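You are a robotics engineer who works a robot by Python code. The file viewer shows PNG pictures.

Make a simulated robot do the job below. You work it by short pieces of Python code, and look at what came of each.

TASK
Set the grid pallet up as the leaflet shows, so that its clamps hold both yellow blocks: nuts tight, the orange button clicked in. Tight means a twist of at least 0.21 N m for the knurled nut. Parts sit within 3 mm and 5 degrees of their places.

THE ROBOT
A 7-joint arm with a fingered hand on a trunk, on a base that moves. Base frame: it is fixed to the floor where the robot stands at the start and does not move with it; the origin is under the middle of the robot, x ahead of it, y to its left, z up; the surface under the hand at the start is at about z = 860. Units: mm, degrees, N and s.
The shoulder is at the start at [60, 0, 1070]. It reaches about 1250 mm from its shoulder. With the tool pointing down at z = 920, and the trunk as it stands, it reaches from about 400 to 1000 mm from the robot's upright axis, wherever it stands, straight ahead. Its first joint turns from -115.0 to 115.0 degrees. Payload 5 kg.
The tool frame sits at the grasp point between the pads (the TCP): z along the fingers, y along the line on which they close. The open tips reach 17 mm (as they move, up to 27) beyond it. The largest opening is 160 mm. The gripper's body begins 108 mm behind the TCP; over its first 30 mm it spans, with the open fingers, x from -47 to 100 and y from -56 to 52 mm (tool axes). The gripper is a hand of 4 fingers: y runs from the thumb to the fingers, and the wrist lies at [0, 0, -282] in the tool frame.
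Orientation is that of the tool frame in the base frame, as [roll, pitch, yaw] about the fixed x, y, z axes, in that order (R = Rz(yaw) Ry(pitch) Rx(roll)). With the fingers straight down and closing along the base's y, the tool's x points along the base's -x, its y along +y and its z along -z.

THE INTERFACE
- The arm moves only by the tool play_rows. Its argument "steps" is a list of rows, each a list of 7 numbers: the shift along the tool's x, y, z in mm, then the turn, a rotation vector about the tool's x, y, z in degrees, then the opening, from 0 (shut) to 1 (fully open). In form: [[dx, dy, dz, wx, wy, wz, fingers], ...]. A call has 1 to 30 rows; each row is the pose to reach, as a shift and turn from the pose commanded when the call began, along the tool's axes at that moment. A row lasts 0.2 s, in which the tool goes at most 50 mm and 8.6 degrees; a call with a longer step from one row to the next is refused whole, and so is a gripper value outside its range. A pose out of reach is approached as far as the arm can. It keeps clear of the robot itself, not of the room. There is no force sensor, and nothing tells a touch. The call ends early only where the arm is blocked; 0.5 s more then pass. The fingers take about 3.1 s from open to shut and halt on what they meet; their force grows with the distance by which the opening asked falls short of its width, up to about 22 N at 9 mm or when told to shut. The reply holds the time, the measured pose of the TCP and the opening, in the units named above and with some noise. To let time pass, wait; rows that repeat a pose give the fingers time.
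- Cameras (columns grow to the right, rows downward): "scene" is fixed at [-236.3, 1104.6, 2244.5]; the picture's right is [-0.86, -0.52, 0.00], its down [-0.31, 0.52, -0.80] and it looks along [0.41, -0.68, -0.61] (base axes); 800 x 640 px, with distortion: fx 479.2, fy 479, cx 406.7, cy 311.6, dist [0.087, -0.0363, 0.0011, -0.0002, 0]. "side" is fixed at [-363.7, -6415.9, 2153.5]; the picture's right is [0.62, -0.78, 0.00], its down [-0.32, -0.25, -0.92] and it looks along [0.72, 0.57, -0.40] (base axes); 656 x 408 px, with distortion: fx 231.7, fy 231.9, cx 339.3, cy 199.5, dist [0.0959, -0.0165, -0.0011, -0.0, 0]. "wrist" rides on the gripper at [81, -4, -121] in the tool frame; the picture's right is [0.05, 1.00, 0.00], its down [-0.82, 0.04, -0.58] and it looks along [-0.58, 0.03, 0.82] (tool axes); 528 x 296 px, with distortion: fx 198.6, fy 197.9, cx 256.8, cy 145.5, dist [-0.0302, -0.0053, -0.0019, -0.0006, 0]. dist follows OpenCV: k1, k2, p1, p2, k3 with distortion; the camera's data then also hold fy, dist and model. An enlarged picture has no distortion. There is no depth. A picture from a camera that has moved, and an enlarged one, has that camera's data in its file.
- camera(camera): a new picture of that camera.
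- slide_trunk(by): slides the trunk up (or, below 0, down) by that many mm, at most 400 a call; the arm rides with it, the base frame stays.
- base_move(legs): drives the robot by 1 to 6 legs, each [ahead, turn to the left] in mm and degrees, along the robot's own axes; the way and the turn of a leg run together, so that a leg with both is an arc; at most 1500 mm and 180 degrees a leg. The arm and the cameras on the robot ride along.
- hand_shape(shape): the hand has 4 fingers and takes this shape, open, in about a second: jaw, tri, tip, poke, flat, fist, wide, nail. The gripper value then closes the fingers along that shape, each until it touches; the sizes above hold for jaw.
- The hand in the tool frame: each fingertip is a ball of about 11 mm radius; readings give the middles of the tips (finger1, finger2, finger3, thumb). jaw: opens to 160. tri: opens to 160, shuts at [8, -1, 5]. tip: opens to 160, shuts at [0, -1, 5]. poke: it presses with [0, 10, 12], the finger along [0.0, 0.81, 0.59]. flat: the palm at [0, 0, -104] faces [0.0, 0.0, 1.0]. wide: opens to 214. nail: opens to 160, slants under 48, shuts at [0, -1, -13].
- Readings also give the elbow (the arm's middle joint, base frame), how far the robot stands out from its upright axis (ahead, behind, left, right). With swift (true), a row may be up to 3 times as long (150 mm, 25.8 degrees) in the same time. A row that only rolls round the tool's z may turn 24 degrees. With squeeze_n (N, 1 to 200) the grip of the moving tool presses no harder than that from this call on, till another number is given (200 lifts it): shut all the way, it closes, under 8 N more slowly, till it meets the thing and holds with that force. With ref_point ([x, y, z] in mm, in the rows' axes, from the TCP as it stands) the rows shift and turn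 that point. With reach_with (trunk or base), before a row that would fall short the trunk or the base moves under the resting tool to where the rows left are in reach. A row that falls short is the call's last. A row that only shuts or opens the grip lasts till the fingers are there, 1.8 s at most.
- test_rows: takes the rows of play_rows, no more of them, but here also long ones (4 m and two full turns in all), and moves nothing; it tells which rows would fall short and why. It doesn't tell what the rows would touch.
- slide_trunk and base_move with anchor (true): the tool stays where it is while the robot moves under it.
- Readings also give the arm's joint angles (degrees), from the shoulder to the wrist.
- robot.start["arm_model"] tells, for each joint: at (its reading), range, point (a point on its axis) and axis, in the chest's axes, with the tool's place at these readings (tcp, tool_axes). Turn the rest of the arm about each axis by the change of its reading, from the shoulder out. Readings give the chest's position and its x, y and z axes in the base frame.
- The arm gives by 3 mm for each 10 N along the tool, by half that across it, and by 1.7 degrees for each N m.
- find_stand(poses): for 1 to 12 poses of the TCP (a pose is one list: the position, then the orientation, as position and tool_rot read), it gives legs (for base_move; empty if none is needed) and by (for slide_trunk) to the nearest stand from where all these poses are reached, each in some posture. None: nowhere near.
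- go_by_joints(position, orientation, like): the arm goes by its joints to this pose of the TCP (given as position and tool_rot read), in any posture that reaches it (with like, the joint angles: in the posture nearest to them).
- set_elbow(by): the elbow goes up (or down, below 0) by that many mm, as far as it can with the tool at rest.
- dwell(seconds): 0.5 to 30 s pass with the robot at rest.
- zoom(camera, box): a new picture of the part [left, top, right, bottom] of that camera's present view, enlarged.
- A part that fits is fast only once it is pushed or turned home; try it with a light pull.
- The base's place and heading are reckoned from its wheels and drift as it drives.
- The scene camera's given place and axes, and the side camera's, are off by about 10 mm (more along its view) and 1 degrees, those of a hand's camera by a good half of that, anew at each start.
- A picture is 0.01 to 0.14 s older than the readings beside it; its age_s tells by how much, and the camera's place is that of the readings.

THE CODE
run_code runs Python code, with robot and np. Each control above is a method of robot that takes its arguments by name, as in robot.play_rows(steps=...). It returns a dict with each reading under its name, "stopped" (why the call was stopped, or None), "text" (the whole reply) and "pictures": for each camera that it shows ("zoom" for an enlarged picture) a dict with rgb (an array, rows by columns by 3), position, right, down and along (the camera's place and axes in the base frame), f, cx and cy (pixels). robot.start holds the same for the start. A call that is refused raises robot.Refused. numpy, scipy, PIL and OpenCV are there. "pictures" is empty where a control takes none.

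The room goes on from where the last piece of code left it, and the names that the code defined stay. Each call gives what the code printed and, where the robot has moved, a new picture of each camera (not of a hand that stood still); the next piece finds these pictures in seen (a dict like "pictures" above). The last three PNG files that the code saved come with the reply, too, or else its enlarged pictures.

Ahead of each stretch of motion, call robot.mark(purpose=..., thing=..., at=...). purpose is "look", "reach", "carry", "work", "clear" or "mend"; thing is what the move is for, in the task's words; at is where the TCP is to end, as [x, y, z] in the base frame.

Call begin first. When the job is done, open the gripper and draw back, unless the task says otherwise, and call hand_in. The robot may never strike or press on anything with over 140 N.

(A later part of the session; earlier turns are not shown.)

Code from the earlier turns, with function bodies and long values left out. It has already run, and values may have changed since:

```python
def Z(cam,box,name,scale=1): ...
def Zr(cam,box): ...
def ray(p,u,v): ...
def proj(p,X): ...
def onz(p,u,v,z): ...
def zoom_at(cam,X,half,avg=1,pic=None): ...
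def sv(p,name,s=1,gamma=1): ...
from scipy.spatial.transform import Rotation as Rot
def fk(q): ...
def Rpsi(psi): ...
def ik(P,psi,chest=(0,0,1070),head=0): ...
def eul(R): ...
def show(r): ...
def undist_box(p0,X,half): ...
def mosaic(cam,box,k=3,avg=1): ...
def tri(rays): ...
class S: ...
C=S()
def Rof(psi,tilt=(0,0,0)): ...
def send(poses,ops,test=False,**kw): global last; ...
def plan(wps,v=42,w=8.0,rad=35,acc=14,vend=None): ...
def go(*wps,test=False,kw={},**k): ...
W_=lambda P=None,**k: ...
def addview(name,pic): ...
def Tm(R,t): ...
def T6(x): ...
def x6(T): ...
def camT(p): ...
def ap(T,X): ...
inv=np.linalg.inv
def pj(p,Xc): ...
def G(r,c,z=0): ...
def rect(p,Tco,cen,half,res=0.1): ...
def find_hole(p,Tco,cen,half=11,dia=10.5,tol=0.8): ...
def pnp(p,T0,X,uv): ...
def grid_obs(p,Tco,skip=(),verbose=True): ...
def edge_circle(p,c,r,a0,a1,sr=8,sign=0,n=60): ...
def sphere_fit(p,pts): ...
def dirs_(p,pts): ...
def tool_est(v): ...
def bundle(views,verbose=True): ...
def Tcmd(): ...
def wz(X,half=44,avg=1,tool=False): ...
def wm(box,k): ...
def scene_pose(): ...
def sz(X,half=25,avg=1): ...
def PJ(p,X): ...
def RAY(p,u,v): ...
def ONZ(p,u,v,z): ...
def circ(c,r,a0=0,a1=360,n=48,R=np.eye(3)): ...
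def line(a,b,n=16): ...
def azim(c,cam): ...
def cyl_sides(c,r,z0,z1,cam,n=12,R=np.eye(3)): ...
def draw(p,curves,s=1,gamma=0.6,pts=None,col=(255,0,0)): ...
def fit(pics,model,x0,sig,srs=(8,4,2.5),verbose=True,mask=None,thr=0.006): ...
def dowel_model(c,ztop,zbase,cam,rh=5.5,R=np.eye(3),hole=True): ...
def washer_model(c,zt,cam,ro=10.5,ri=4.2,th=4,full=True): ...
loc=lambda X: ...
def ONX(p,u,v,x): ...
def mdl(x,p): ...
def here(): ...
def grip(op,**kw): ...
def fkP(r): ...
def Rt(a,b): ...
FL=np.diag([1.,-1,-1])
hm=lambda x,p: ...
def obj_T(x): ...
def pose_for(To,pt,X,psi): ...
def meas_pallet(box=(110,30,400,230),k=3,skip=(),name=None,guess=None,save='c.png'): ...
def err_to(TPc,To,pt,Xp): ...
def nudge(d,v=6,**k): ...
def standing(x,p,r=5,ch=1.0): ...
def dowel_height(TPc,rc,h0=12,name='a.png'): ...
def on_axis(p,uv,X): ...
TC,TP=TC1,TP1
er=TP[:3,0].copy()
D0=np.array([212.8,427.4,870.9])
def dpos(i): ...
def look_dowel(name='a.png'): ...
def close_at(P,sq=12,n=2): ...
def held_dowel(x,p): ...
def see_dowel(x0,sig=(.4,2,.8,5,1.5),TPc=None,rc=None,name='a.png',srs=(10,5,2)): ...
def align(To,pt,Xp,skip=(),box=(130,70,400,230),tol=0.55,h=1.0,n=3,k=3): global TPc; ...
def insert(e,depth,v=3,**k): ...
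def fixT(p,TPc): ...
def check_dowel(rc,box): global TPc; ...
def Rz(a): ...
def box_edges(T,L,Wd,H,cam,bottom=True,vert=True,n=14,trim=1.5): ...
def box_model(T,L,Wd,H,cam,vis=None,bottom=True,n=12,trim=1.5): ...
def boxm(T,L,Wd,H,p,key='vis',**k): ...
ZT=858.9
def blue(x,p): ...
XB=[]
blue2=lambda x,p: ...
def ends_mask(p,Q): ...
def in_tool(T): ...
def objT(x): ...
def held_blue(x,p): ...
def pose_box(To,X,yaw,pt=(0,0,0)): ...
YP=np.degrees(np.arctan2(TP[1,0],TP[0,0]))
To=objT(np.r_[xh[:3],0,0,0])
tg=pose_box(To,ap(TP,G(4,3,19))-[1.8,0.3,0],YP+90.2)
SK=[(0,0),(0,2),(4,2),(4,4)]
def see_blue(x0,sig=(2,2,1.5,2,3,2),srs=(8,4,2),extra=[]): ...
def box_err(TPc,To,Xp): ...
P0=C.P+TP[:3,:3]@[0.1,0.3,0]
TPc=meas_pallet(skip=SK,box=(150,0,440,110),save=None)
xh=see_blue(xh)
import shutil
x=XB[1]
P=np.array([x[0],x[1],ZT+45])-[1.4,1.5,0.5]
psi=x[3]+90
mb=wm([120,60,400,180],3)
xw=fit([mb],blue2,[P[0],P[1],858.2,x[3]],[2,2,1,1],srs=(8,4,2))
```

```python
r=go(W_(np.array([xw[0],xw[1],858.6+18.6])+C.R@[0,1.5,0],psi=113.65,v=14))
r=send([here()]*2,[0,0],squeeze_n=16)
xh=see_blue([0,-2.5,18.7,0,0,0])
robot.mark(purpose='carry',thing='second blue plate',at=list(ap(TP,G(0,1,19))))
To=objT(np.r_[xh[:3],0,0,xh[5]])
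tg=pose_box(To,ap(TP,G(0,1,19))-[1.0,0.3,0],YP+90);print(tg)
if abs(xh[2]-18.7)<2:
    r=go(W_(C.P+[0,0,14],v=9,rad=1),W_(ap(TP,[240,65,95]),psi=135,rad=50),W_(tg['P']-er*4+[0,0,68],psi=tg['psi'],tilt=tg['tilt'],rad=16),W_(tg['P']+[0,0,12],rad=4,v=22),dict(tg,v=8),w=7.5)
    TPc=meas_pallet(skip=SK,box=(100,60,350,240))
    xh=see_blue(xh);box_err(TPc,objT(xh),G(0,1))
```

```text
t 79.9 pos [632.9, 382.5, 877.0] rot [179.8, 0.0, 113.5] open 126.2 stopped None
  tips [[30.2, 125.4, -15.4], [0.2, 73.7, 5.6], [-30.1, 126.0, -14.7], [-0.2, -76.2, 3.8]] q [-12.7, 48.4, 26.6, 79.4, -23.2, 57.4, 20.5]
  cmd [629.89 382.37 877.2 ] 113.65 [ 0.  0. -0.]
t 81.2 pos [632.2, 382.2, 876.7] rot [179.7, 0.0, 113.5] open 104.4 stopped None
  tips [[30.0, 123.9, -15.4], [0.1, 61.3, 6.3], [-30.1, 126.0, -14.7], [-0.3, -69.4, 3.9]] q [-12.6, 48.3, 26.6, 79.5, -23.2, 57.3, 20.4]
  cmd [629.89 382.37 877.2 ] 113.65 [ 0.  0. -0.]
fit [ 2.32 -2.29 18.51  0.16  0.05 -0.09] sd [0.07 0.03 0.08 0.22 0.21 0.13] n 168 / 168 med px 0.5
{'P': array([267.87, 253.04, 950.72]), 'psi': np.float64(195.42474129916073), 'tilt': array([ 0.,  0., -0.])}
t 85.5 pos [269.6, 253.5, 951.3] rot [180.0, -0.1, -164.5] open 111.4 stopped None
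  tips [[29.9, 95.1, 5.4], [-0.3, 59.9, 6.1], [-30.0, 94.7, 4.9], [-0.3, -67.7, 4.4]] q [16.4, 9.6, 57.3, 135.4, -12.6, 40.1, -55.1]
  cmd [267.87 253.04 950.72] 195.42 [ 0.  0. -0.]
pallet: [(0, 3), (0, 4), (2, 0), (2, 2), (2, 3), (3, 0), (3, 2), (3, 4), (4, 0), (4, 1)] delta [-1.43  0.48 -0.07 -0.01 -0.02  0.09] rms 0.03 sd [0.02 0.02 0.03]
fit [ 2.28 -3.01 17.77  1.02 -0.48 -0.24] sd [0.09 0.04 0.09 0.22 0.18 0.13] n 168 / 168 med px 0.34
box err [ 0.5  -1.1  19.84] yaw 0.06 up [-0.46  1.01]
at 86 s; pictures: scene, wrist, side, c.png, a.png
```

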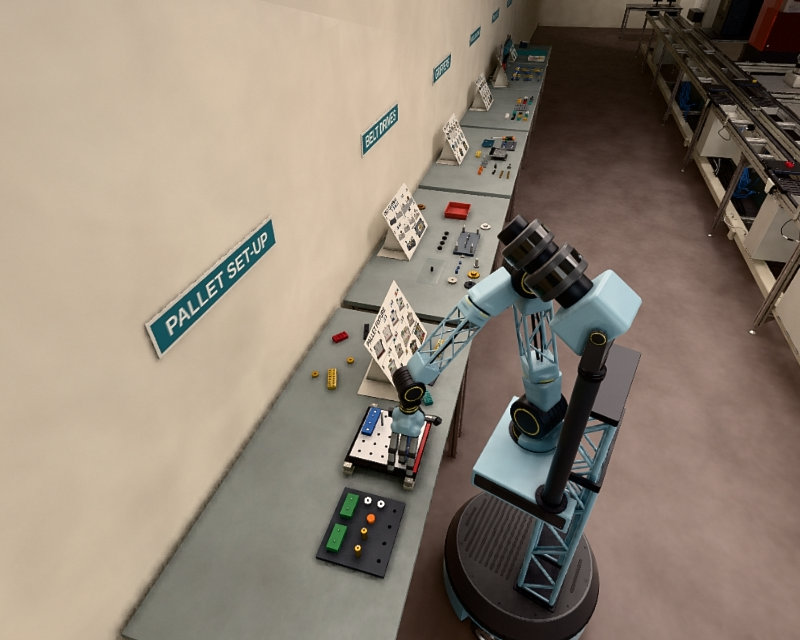

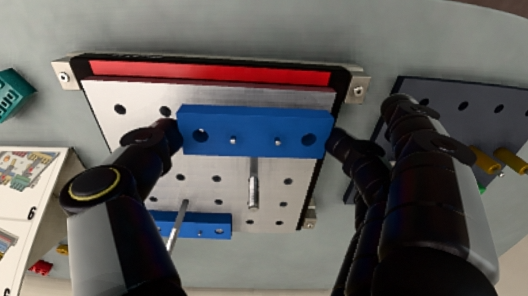

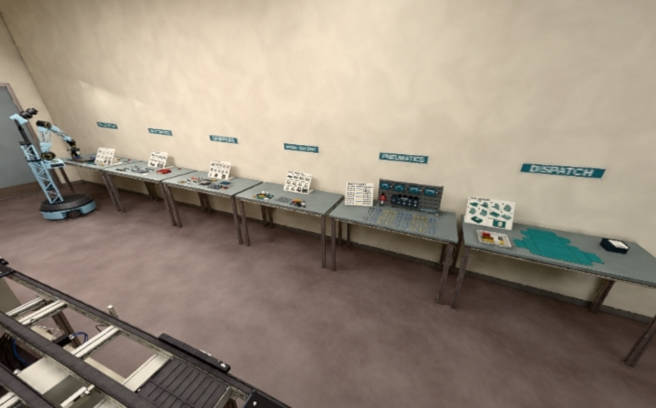

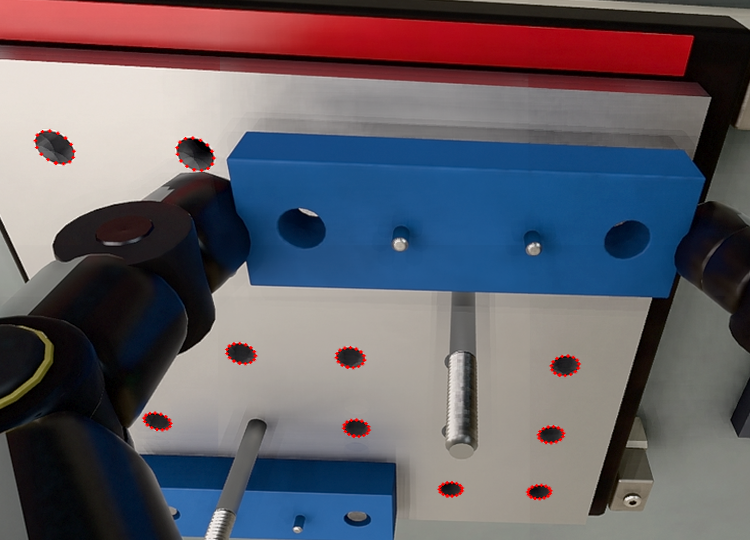

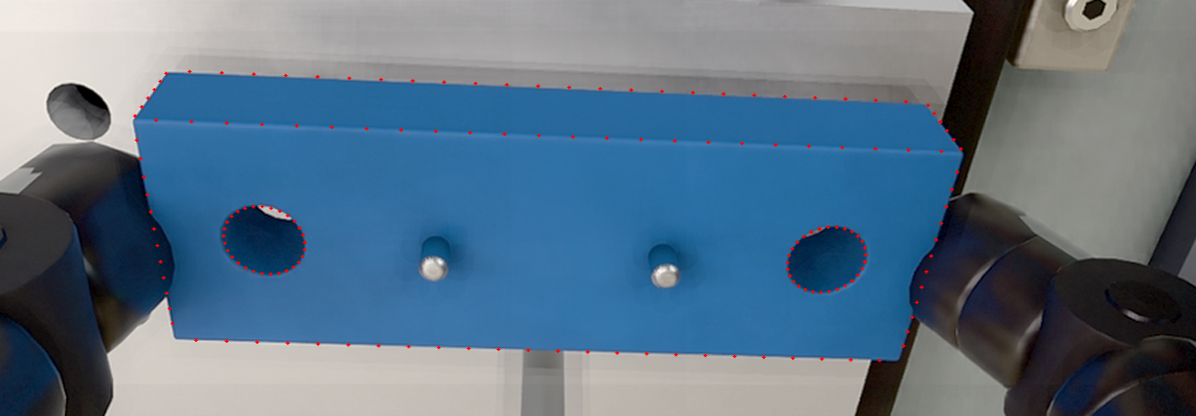

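```python
def yaw_of(T): return np.degrees(np.arctan2(T[1,0],T[0,0]))
tg=pose_box(objT(xh*[1,1,1,1,0.5,1]),ap(TPc,G(0,1,16)),yaw_of(TPc)+90)
r=go(dict(tg,v=4))
TPc=meas_pallet(skip=SK,box=(100,60,350,240),save=None)
e,yw,up=box_err(TPc,objT(xh),G(0,1))
if np.hypot(*e[:2])<1.3:
    robot.mark(purpose='work',thing='second blue plate',at=list(C.P-[0,0,16]))
    P0=C.P-TP[:3,:3]@[e[0]*0.8,e[1]*0.8,0]
    r=go(W_(P0-[0,0,1.5],v=2,rad=1),W_(P0-[0,0,e[2]+0.6],v=3.5))
    TPc=meas_pallet(skip=SK,box=(100,60,350,240),save=None)
    xh=see_blue(xh);box_err(TPc,objT(xh),G(0,1))
```

```text
t 86.9 pos [268.8, 255.0, 948.8] rot [179.0, -0.3, -164.8] open 111.4 stopped None
  tips [[29.9, 95.1, 5.4], [-0.3, 59.9, 6.1], [-30.0, 94.7, 4.9], [-0.3, -67.7, 4.4]] q [16.8, 10.1, 57.4, 135.6, -11.9, 39.3, -55.8]
  cmd [267.26 253.67 946.92] 195.37 [-1.02  0.24  0.  ]
pallet: [(0, 4), (2, 0), (2, 2), (2, 3), (3, 0), (3, 2), (3, 4), (4, 0), (4, 1)] delta [-1.34  0.02 -0.57  0.02  0.01  0.1 ] rms 0.03 sd [0.03 0.02 0.03]
box err [-0.09  0.48 16.44] yaw -0.01 up [-0.24  0.02]
t 88.4 pos [268.6, 254.5, 933.4] rot [179.5, -0.2, -164.7] open 111.4 stopped None
  tips [[29.9, 95.1, 5.4], [-0.3, 59.9, 6.1], [-30.0, 94.7, 4.9], [-0.3, -67.7, 4.4]] q [15.3, 12.7, 56.7, 136.3, -16.6, 37.8, -51.2]
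  cmd [267.43 253.31 929.88] 195.37 [-1.02  0.24  0.  ]
pallet: [(1, 2), (2, 0), (2, 2), (2, 3), (3, 0), (3, 2), (4, 0)] delta [-1.04  0.08 -2.7   0.26  0.07  0.03] rms 0.02 sd [0.05 0.01 0.05]
fit [ 2.26 -3.16 17.77  1.17 -0.56 -0.17] sd [0.09 0.04 0.1  0.22 0.18 0.14] n 168 / 168 med px 0.39
box err [-0.35 -0.22  1.27] yaw -0.01 up [-0.39  0.4 ]
at 88 s; pictures: scene, wrist, side, a.png
```

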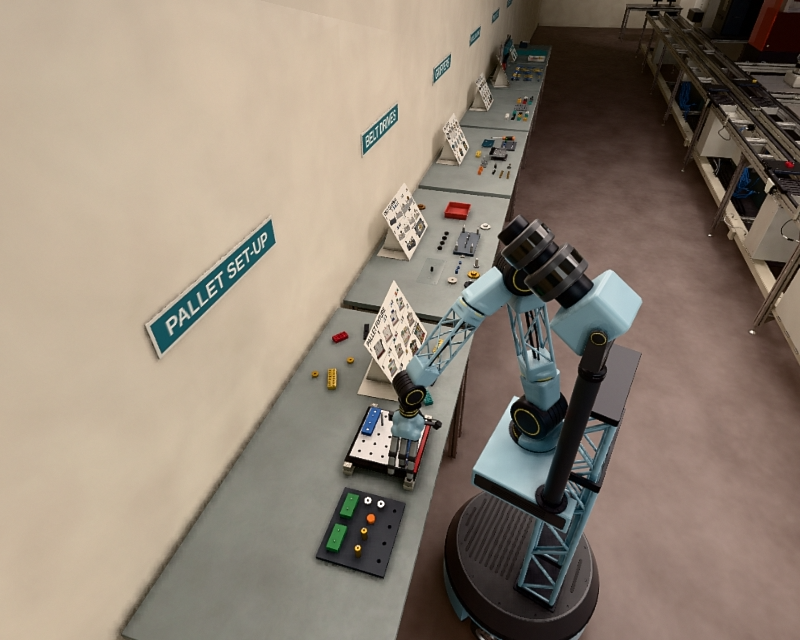

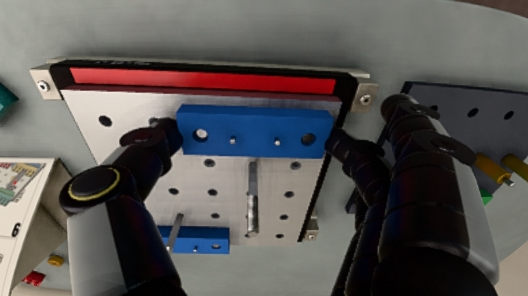

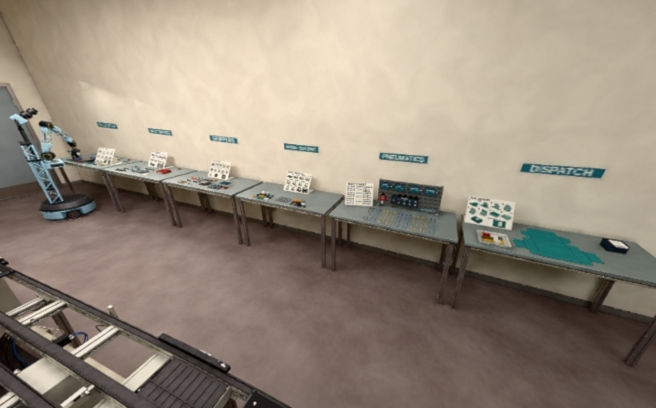

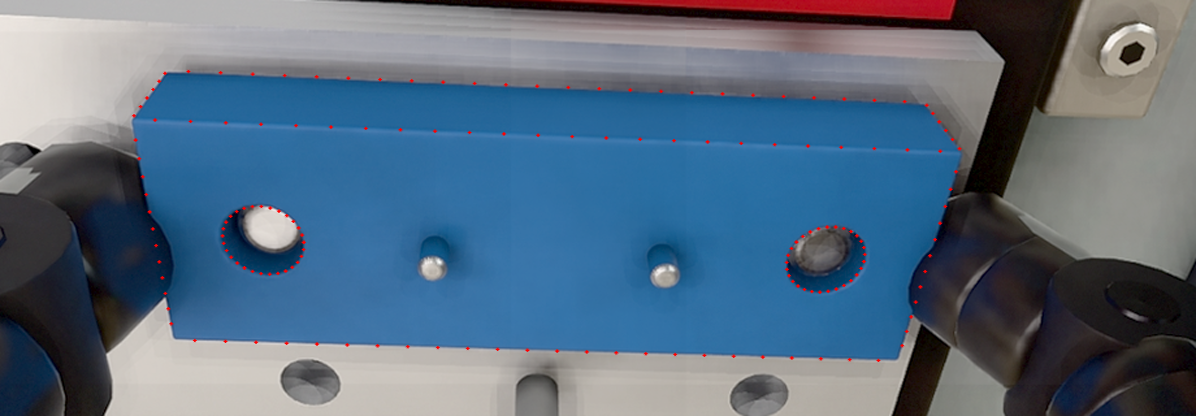

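```python
ZR=870.9
Ty=Tm(TP[:3,:3],D0)
so=sz(ap(Ty,[58,49,8]),20,3)
def cyl_model(c,r,H,cam,ch=0,top=True):
    c=np.array(c,float);a=azim(c,cam)
    out=[circ(c,r,a-75,a+75,24),circ(c+[0,0,H-ch],r,a+105,a+255,24)]+cyl_sides(c,r,1,H-ch-1,cam,8)
    return out
om=lambda x,p:cyl_model(x[:3],x[3],x[4],p['T'][:3,3],1.0)
XO=fit([so],om,[*ap(Ty,[58,49,0]),12,14],[3,3,.01,1,3],srs=(14,7,3));print('orange',ap(inv(Ty),XO[:3]))
sg=[sz(ap(Ty,[135,y,8]),26,2) for y in (25,125)]
gm=lambda x,p:boxm(Tm(Rz(x[3]),x[:3]),x[4],x[5],x[6],p)
XG=[fit([s],gm,[*ap(Ty,[135,y,0]),YP+90,72,36,16],[3,3,.01,2,3,2,2],srs=(14,7,3)) for s,y in zip(sg,(25,125))]
print([ap(inv(Ty),x[:3]) for x in XG])
sp=sz(ap(Ty,[60,123,20]),24,3)
pm=lambda x,p:cyl_model(x[:3],x[3],x[4],p['T'][:3,3],0.5)
XP=[fit([sp],pm,[*ap(Ty,[60,y,0]),8,39],[3,3,.01,1,4],srs=(14,7,3)) for y in (99,149)]
print([ap(inv(Ty),x[:3]) for x in XP])
sv(np.hstack([draw(so,om(XO,so))[100:540,200:600],draw(sg[0],gm(XG[0],sg[0]))[100:540,200:600],draw(sp,pm(XP[0],sp)+pm(XP[1],sp))[100:540,200:600]]),'a.png',1.4)
```

```text
fit [258.45 486.94 870.9   11.93  11.76] sd [0.06 0.07 0.01 0.05 0.26] n 64 / 64 med px 0.18
orange [59.91 45.16  0.  ]
fit [336.16 487.65 870.9  105.51  69.03  35.53  16.04] sd [0.06 0.07 0.01 0.08 0.1  0.07 0.17] n 126 / 126 med px 0.38
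fit [309.39 583.94 870.9  105.48  69.3   35.75  15.58] sd [0.06 0.06 0.01 0.07 0.12 0.06 0.21] n 126 / 126 med px 0.34
[array([134.98,  25.06,  -0.  ]), array([134.95, 124.99,  -0.  ])]
fit [243.72 540.02 870.9    7.84  39.76] sd [0.06 0.07 0.01 0.05 0.29] n 64 / 64 med px 0.2
fit [230.36 588.22 870.9    7.84  39.8 ] sd [0.07 0.07 0.01 0.05 0.31] n 64 / 64 med px 0.28
[array([ 59.92, 100.25,  -0.  ]), array([ 59.94, 150.26,  -0.  ])]
at 88 s; pictures: a.png
```

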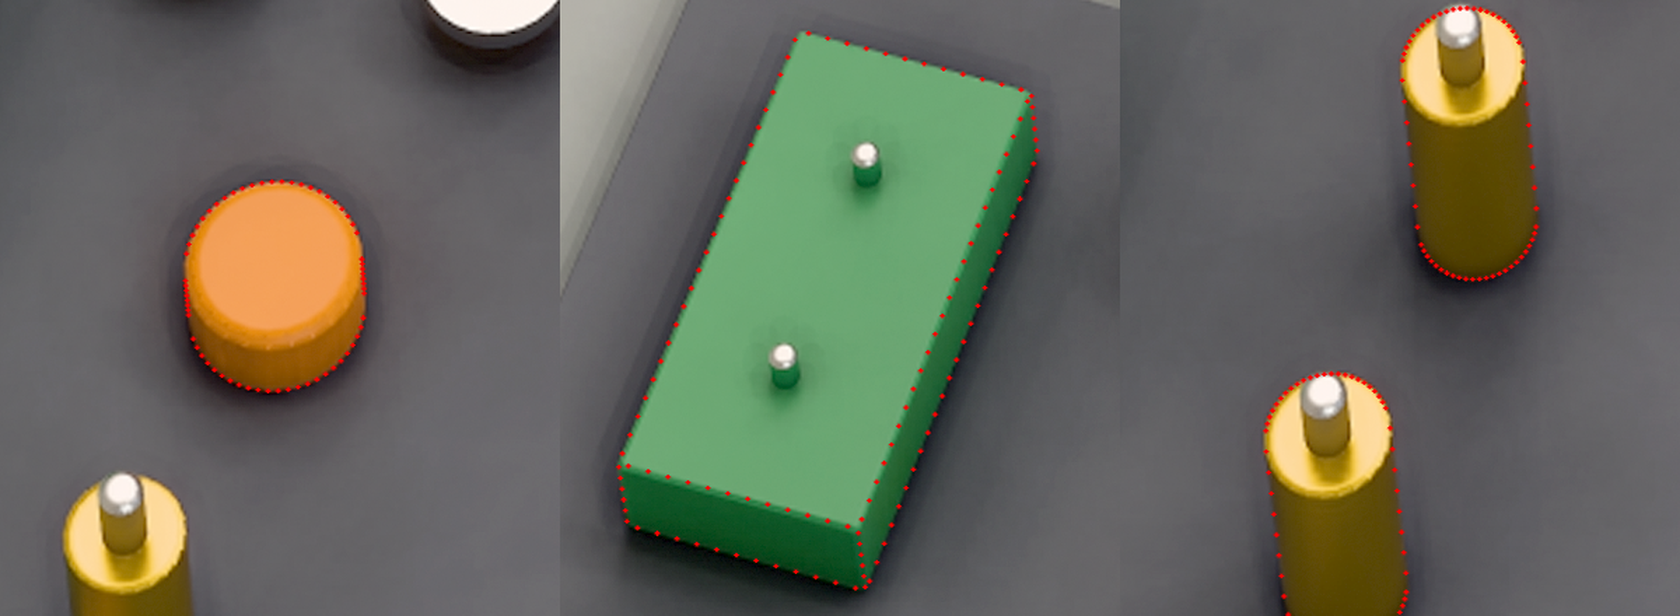

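```python
robot.mark(purpose='clear',thing='second blue plate',at=list(C.P+[0,0,35]))
r=send([(C.P+[0,0,2.5],C.psi,C.tilt)]*2,[124/160]*2)
xh=see_blue(xh+[0,0,1.5,-1,0,0]);TPc=meas_pallet(skip=SK,box=(100,60,350,240),save=None);box_err(TPc,objT(xh),G(0,1));shutil.copy('a.png','b.png')
P=np.array([XO[0],XO[1],ZR+38])-[1.0,0.3,0.3]
robot.mark(purpose='reach',thing='orange button',at=[XO[0],XO[1],890])
r=go(W_(C.P+[0,0,36],rad=14),W_(ap(TP,[-82,125,58]),psi=200,tilt=[0,0,0],op=36/160,rad=35),W_(P+[0,0,45],psi=285.5,rad=20),W_(P,v=18))
wa=wz([0,0,32],44,2,tool=True)
om2=lambda x,p:cyl_model(x[:3],12,12,p['T'][:3,3],1.0)
xo=fit([wa],om2,[P[0],P[1],ZR-0.3],[3,3,.5],srs=(14,7,3));print(ap(inv(Tcmd()),xo))
sv(draw(wa,om2(xo,wa),2),'a.png')
```

```text
t 89.2 pos [268.3, 254.4, 933.7] rot [179.1, -0.2, -164.8] open 117.8 stopped None
  tips [[29.7, 96.8, 4.7], [-0.5, 63.5, 7.3], [-30.0, 94.7, 4.9], [-0.4, -70.2, 4.3]] q [15.8, 12.5, 57.0, 136.4, -16.0, 37.6, -51.8]
  cmd [267.43 253.31 932.38] 195.37 [-1.02  0.24  0.  ]
fit [ 1.83 -2.69 17.93  1.41 -2.58 -0.25] sd [0.09 0.03 0.08 0.21 0.2  0.12] n 168 / 168 med px 0.39
pallet: [(1, 2), (2, 0), (2, 2), (2, 3), (3, 0), (3, 2), (4, 0)] delta [-0.54  0.91 -0.17  0.26  0.08  0.06] rms 0.03 sd [0.06 0.02 0.05]
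box err [-0.4  -0.54  1.07] yaw 0.02 up [-2.42  0.65]
t 93.3 pos [258.2, 487.7, 909.7] rot [-180.0, -0.3, -74.6] open 36.4 stopped None
  tips [[30.7, 119.5, -11.5], [0.0, 27.9, 6.5], [-29.8, 123.6, -13.4], [0.0, -30.8, 4.4]] q [-8.7, 41.7, 64.0, 114.1, -46.8, 55.5, -98.5]
  cmd [257.45 486.64 908.6 ] 285.5 [0. 0. 0.]
fit [256.79 486.51 869.36] sd [0.05 0.13 0.25] n 64 / 64 med px 0.39
[-0.05  0.67 39.24]
at 93 s; pictures: scene, wrist, side, b.png, a.png
```

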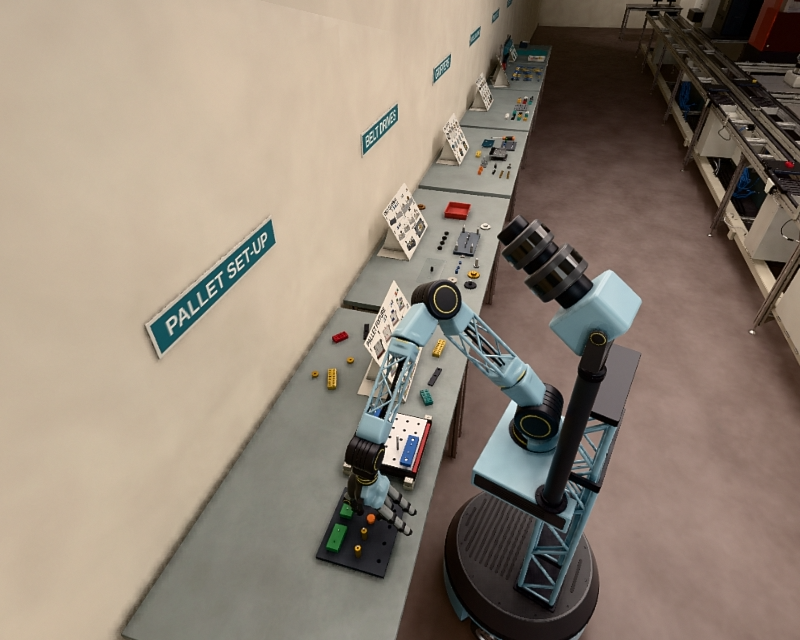

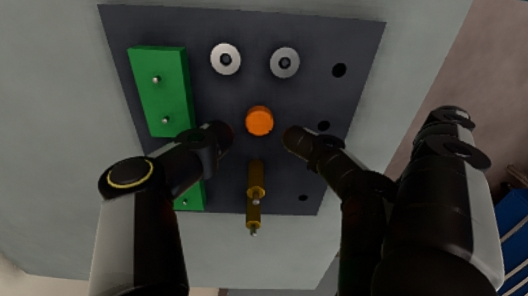

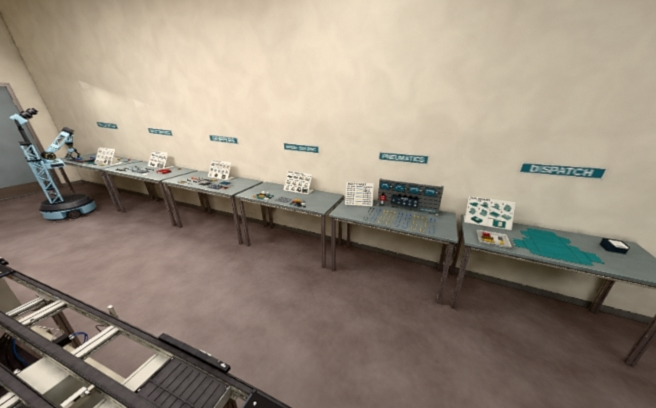

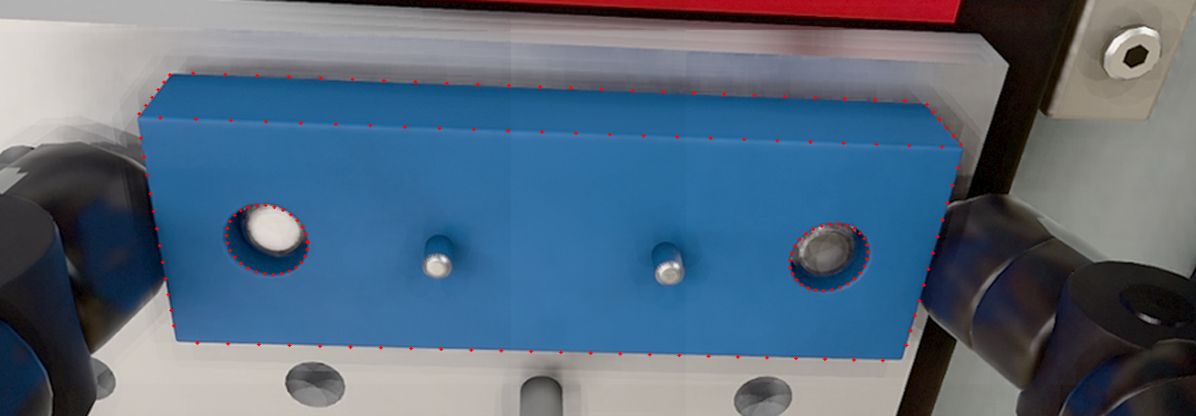

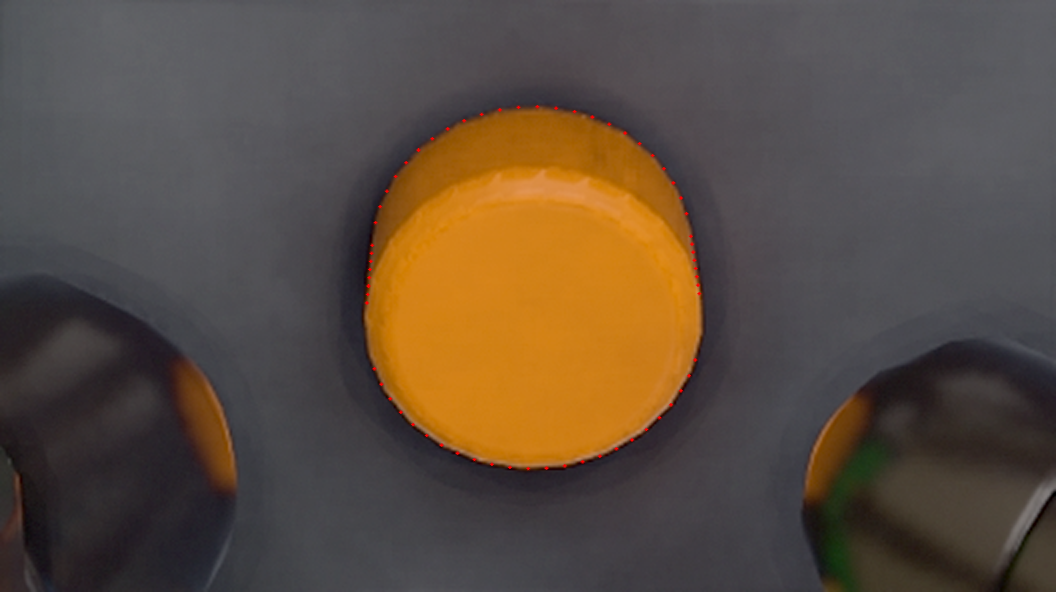

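```python
def check_scene(model,x0,sig,X,half=30,name='b.png',srs=(6,3,2)):
    s=sz(X,half,2);x=fit([s],model,x0,sig,srs=srs);sv(draw(s,model(x,s),1,0.7),name);return x
bp=lambda x,p:(lambda T:boxm(T,110,36,16,p)+[ap(T,circ([s*40,0,16],5.6,n=24)) for s in (1,-1)])(TP@Tm(Rz(90+x[3]),G(0,1)+x[:3]))
check_scene(bp,[0,0,0,0],[.5,.3,2,1],ap(TP,G(0,1,8)))
r=go(W_(np.array([xo[0],xo[1],889.0])+C.R@[0.3,0.7,0],v=10))
r=send([here()]*2,[0,0],squeeze_n=10)
def held_cyl(x,p,r,H,ch=1.0):
    R=Rt(x[3],x[4])@FL;c=np.array(x[:3]);cam=p['T'][:3,3];d=R.T@(cam-c);a=np.degrees(np.arctan2(d[1],d[0]))
    return [circ(c,r,a-65,a+65,30,R),circ(c+R[:,2]*(H-ch),r,a+135,a+225,24,R)]
wa=wz([0,0,13],44,2,tool=True);wt=dict(wa,T=TC)
hm=lambda x,p:held_cyl(x,p,12,12,1.1)
xh=fit([wt],hm,[-0.3,-0.7,19.4,0,0],[2,2,.5,1,1],srs=(10,5,2));sv(draw(wt,hm(xh,wt),2),'a.png')
```

```text
fit [-0.93 -0.31 -0.67  0.01] sd [0.08 0.28 0.41 0.05] n 174 / 174 med px 0.45
t 94.2 pos [256.6, 486.3, 891.3] rot [-180.0, -0.3, -74.6] open 36.4 stopped None
  tips [[30.7, 119.5, -11.5], [0.0, 27.9, 6.5], [-29.8, 123.6, -13.4], [0.0, -30.8, 4.4]] q [-9.4, 42.9, 63.0, 115.1, -48.8, 54.1, -96.8]
  cmd [256.2  486.03 889.  ] 285.5 [0. 0. 0.]
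t 95.1 pos [257.8, 485.8, 892.0] rot [-179.9, -0.3, -74.7] open 18.5 stopped None
  tips [[30.0, 119.8, -9.8], [-0.3, 20.7, 6.5], [-29.8, 123.6, -13.4], [-0.2, -23.1, 4.3]] q [-9.4, 42.8, 63.0, 115.1, -48.8, 54.1, -96.8]
  cmd [256.2  486.03 889.  ] 285.5 [0. 0. 0.]
fit [-1.43 -1.32 20.27  1.54  0.48] sd [0.22 0.07 0.34 0.75 0.82] n 54 / 54 med px 0.23
at 95 s; pictures: scene, wrist, side, b.png, a.png
```

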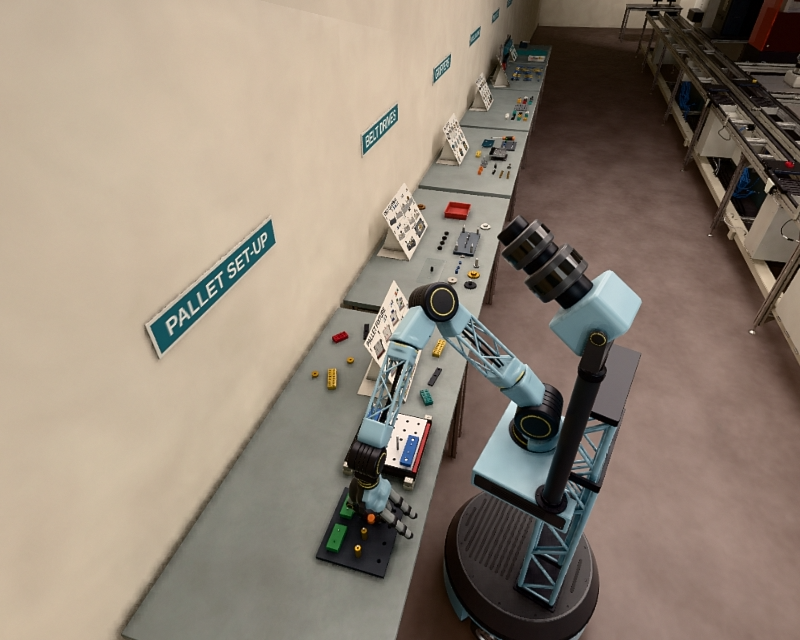

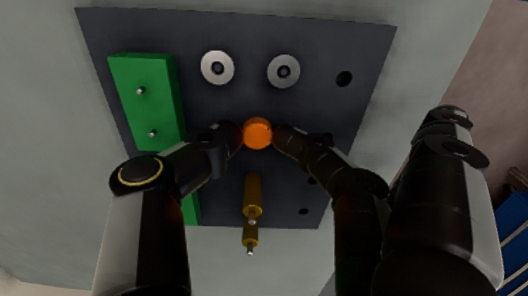

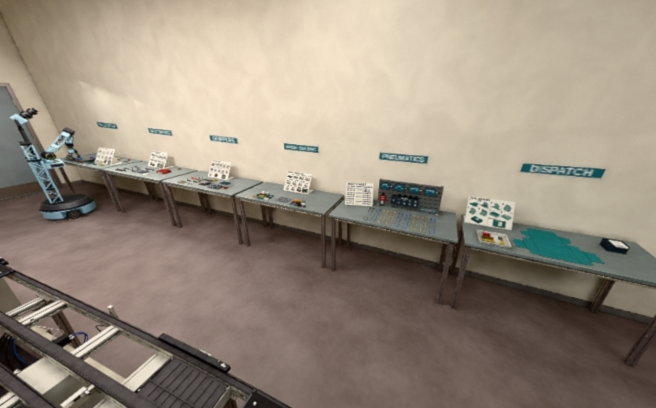

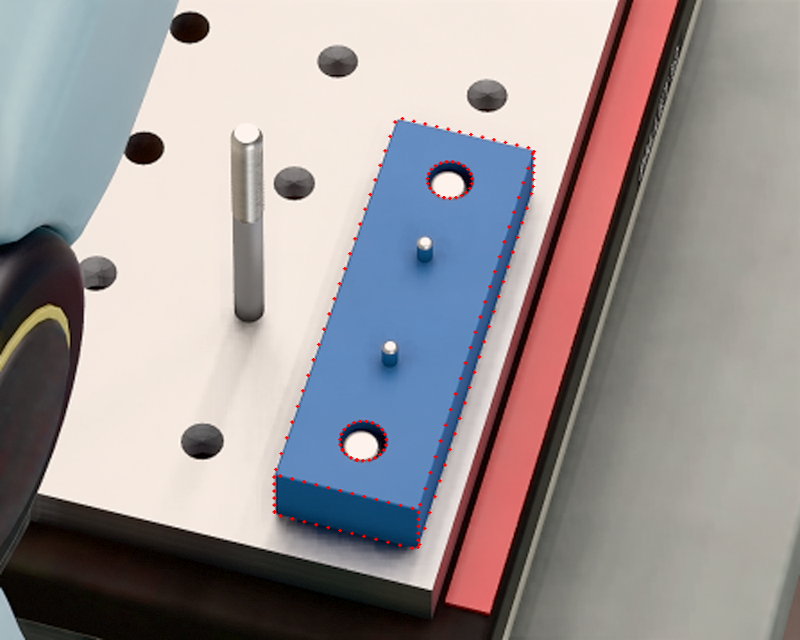

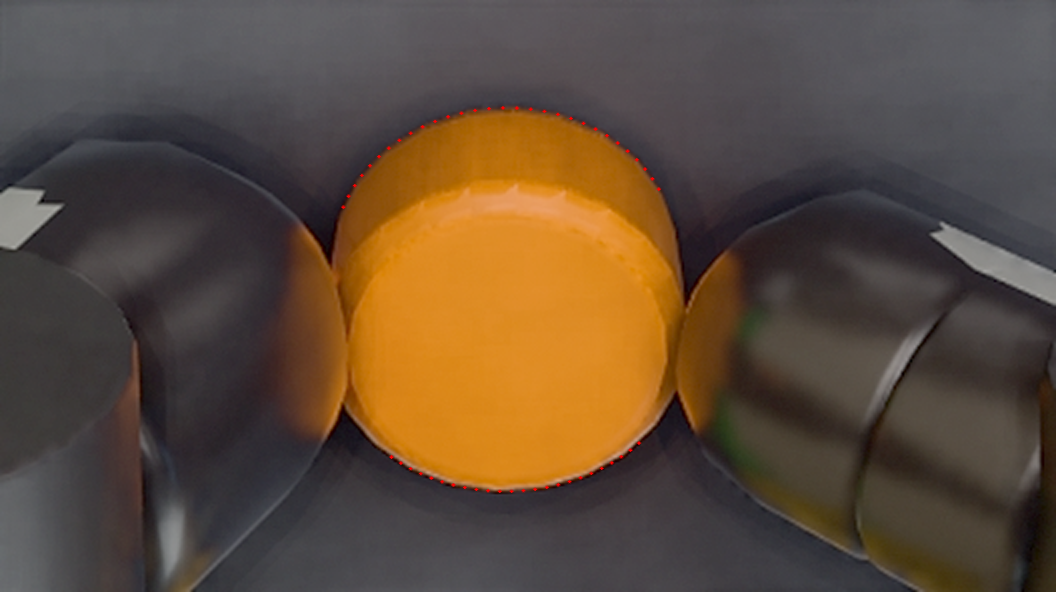

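```python
robot.mark(purpose='carry',thing='orange button',at=list(ap(TP,G(2,4,22))))
r=go(W_(C.P+[0,0,9],v=3))
wa=wz([0,0,13],44,2,tool=True);wt=dict(wa,T=TC)
xh=fit([wt],hm,xh,[2,2,.5,3,3],srs=(10,5,2));sv(draw(wt,hm(xh,wt),2),'a.png')
s=sz(C.P-[0,0,15],20,3);sv(s,'b.png',1,0.6)
```

```text
t 96.4 pos [258.6, 485.6, 897.2] rot [-180.0, -0.3, -74.7] open 20.5 stopped None
  tips [[29.8, 103.4, 0.4], [0.4, 18.7, 6.8], [-30.2, 102.4, 0.8], [-1.0, -22.5, 3.6]] q [-9.0, 42.4, 63.6, 114.9, -48.1, 54.7, -97.3]
  cmd [256.2  486.03 898.  ] 285.5 [0. 0. 0.]
fit [-1.74 -1.42 20.49  0.14  0.7 ] sd [0.25 0.11 0.34 1.65 1.2 ] n 54 / 54 med px 0.17
at 96 s; pictures: scene, wrist, side, a.png, b.png
```

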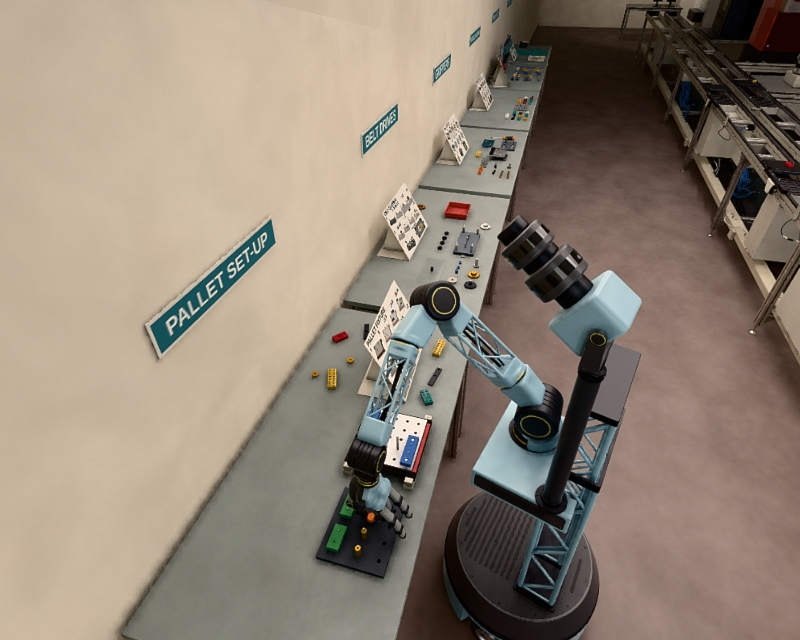

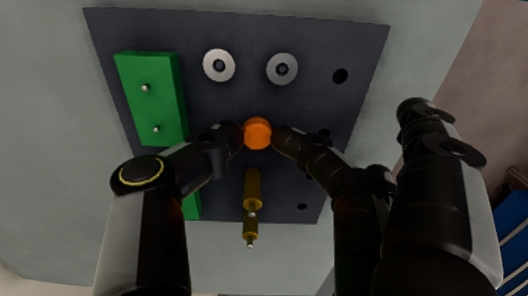

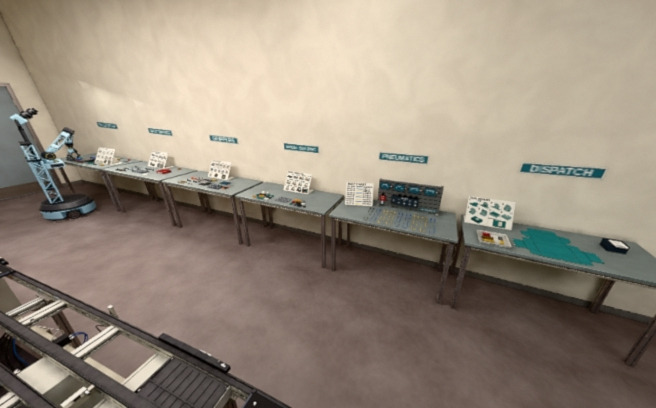

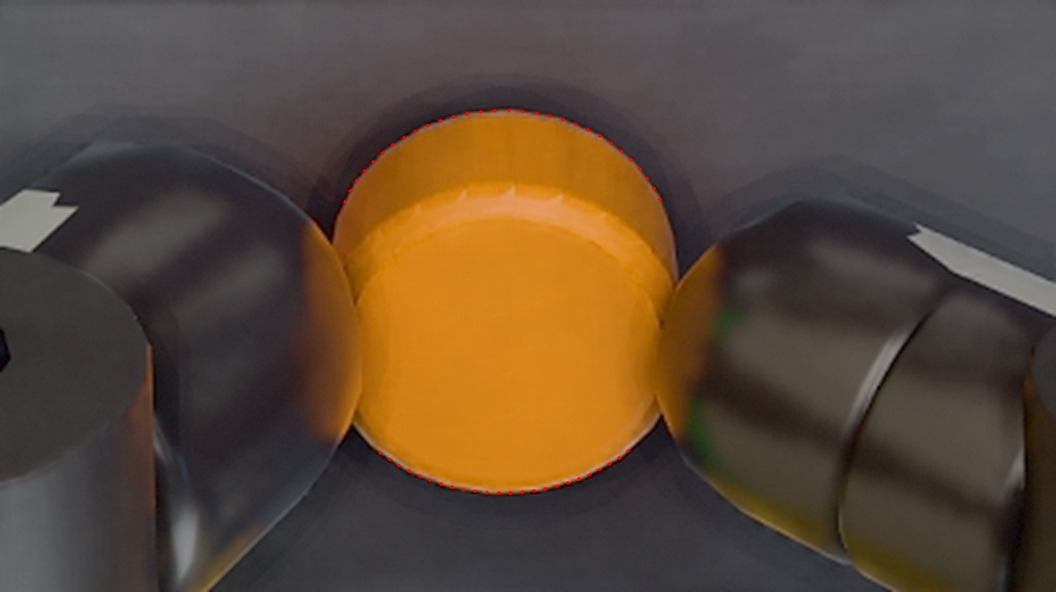

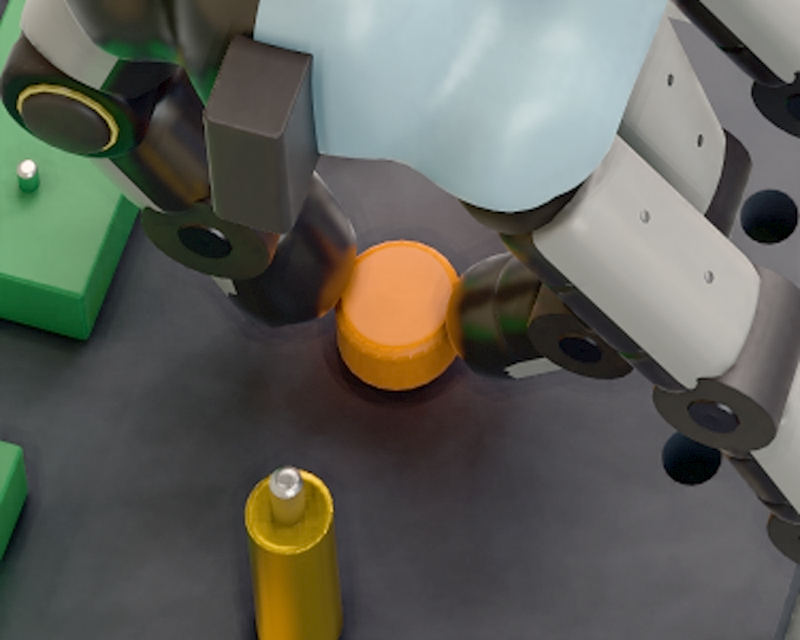

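```python
To=obj_T([-1.6,-1.4,20.4,0,0])
tg=pose_for(To,[0,0,0],ap(TP,G(2,4,16))-[1.3,0.0,0.3],285.5)
r=go(W_(C.P+[0,0,14],v=8,rad=1),W_(ap(TP,[-18,230,105]),rad=45,v=36),W_(tg['P']+[0,0,76],rad=25,v=36),W_(tg['P']+[0,0,10],rad=2,v=22),dict(tg,v=8),acc=10)
SK=[(0,0),(0,1),(0,2),(4,2),(4,3),(4,4)]
TPc=meas_pallet(skip=SK,box=(140,90,380,250))
def see_cyl(x0,sig=(2,2,.5,2,2),zc=13,extra=[],srs=(8,4,2)):
    wa=wz([0,0,zc],44,2,tool=True);wt=dict(wa,T=TC)
    x=fit([wt],hm,x0,sig,srs=srs);sv(draw(wa,[ap(Tcmd(),c) for c in hm(x,wt)]+extra,2),'a.png');return x,wa
xh,wa=see_cyl([-1.6,-1.4,20.4,0,0],extra=[circ(ap(TPc,G(2,4)),5.15)],zc=18)
print(err_to(TPc,obj_T(xh),[0,0,0],G(2,4)),err_to(TPc,obj_T(xh),[0,0,-10],G(2,4)))
s=sz(C.P-[0,0,20],20,3);sv(s,'b.png',1,0.6)
```

```text
t 101.8 pos [373.5, 155.5, 950.2] rot [-179.9, -0.1, -74.4] open 0.1 stopped None
  tips [[29.7, 94.7, 3.7], [0.0, 7.4, 6.6], [-30.6, 94.2, 3.3], [-0.7, -10.3, 3.6]] q [24.1, 14.1, 48.1, 129.5, -15.9, 41.9, -160.3]
  cmd [374.21 154.37 949.31] 285.5 [0. 0. 0.]
pallet: [(1, 2), (2, 0), (2, 1), (2, 2), (3, 0), (3, 1)] delta [-0.68 -0.45 -0.45  0.05  0.06  0.01] rms 0.03 sd [0.03 0.11 0.11]
fit [-1.34 -1.76 20.58  0.1   0.67] sd [0.28 0.15 0.38 1.95 1.67] n 40 / 54 med px 0.44
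[-0.25  0.55 16.04] [-0.22  0.43  6.04]
at 102 s; pictures: scene, wrist, side, c.png, a.png, b.png
```

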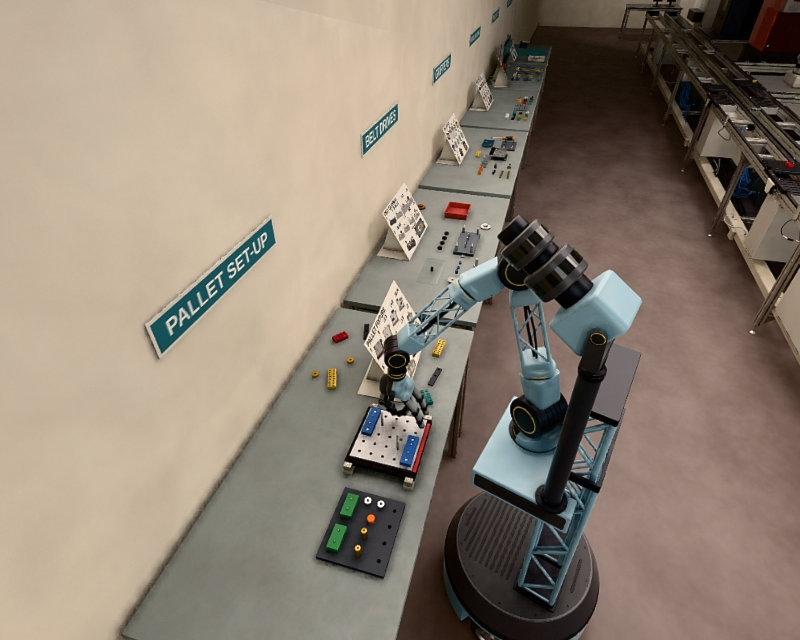

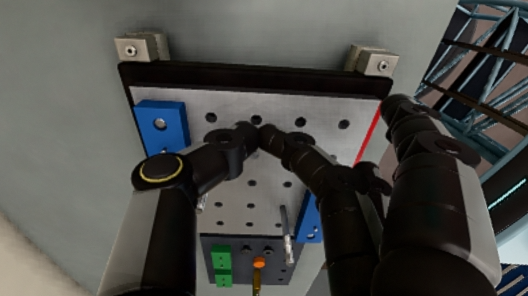

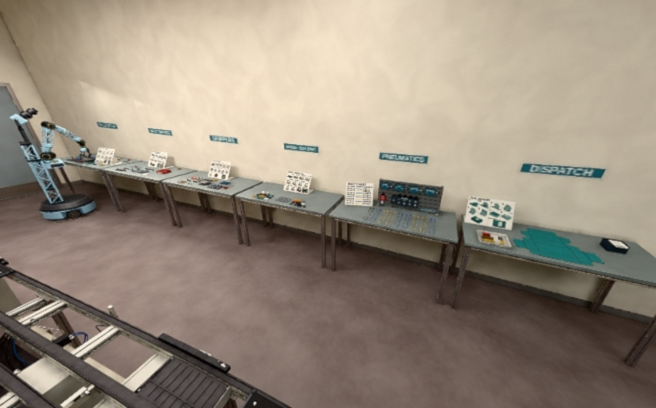

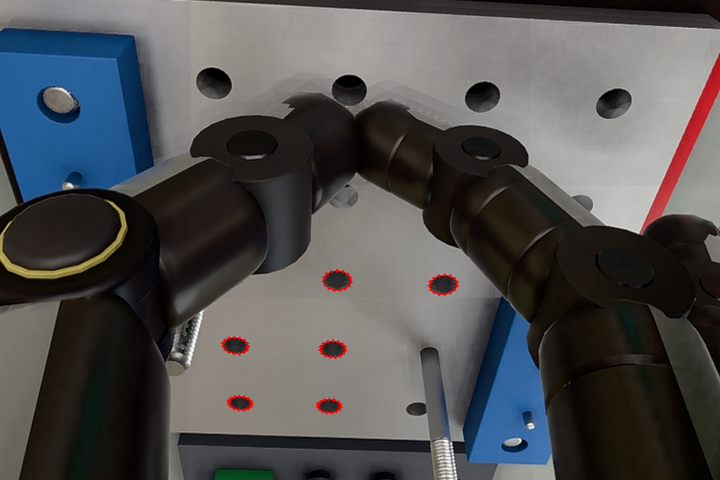

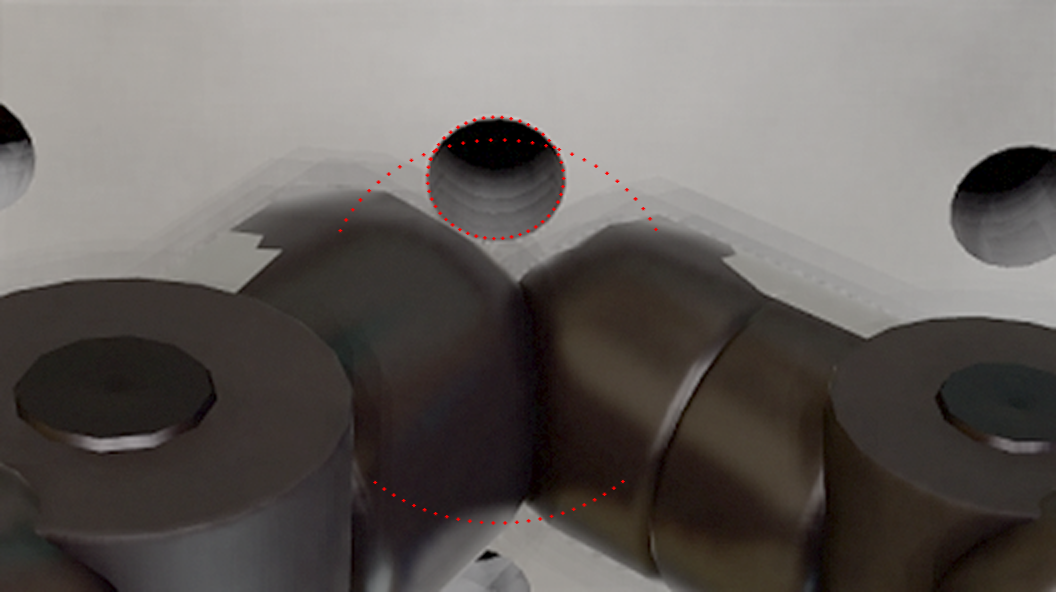

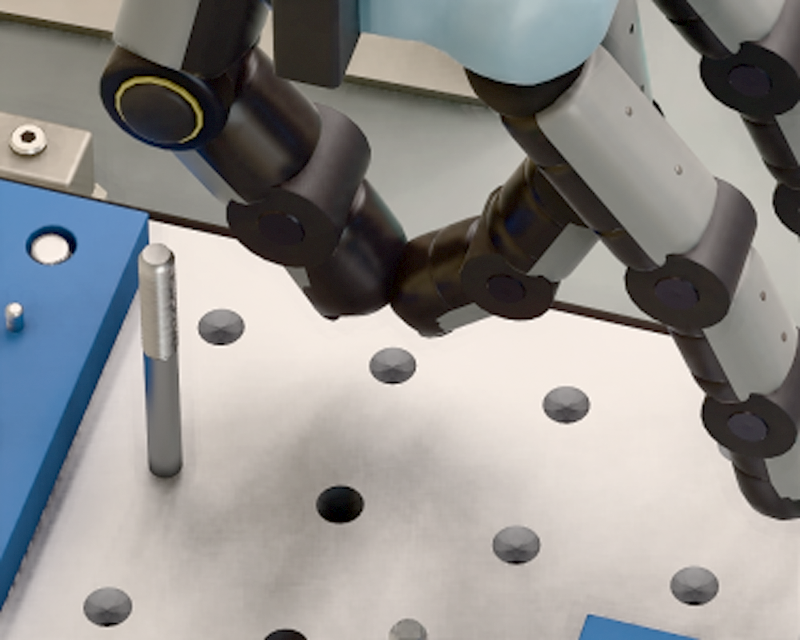

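```python
x=check_scene(om,XO,[2,2,2,.3,.3],XO[:3]+[0,0,6],20);print(ap(inv(Ty),x[:3]))
robot.mark(purpose='mend',thing='orange button',at=[XO[0],XO[1],878])
r=go(W_(C.P+[0,0,72],rad=25),W_(ap(TP,[-20,200,100]),rad=30))
r=robot.hand_shape(shape='nail');show(r);C.op=1.0
P=np.array([XO[0],XO[1],ZR+42])-[1.3,0.3,0.5]
r=go(W_(P+[0,0,50],op=36/160,v=12,rad=25),W_(P,v=10))
r=grip(36/160)
wa=wz([0,0,5],52,2,tool=True);sv(wa,'a.png',2,0.55)
s=sz(C.P-[0,0,5],20,3);sv(s,'c.png',1.3,0.55)
```

```text
fit [257.68 487.31 870.46  11.92  11.75] sd [0.62 0.77 1.74 0.04 0.2 ] n 64 / 64 med px 0.22
[59.27 45.72 -0.44]
t 104.4 pos [284.3, 418.7, 1012.7] rot [-179.9, -0.2, -74.4] open 0.1 stopped None
  tips [[29.7, 94.7, 3.7], [0.0, 7.4, 6.6], [-30.6, 94.2, 3.3], [-0.7, -10.3, 3.6]] q [-5.0, 19.7, 54.0, 115.4, -20.0, 54.4, -126.0]
  cmd [ 282.25  420.73 1013.21] 285.5 [0. 0. 0.]
t 105.3 pos [284.2, 418.2, 1012.9] rot [-179.9, -0.1, -74.4] open 159.1 stopped None
  tips [[29.9, 123.9, -13.8], [-0.4, 87.9, 6.6], [-30.0, 124.4, -15.2], [0.2, -86.4, 7.2]] q [-4.8, 19.6, 54.1, 115.6, -19.8, 54.2, -126.3]
t 108.4 pos [259.8, 486.5, 912.7] rot [-179.9, -0.1, -74.4] open 38.0 stopped None
  tips [[29.9, 125.0, -14.9], [-0.3, 28.7, -12.1], [-29.2, 119.9, -11.0], [-0.7, -32.9, -14.5]] q [-19.8, 31.4, 46.4, 114.4, -31.1, 47.2, -111.4]
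  cmd [257.15 486.64 912.4 ] 285.5 [0. 0. 0.]
t 108.8 pos [259.9, 486.5, 912.9] rot [-179.9, -0.1, -74.4] open 37.0 stopped None
  tips [[29.9, 125.0, -14.9], [-0.3, 28.7, -12.1], [-29.2, 124.1, -13.4], [-0.1, -30.8, -14.2]] q [-19.8, 31.4, 46.4, 114.4, -31.1, 47.2, -111.5]
  cmd [257.15 486.64 912.4 ] 285.5 [0. 0. 0.]
at 109 s; pictures: scene, wrist, side, b.png, a.png, c.png
```

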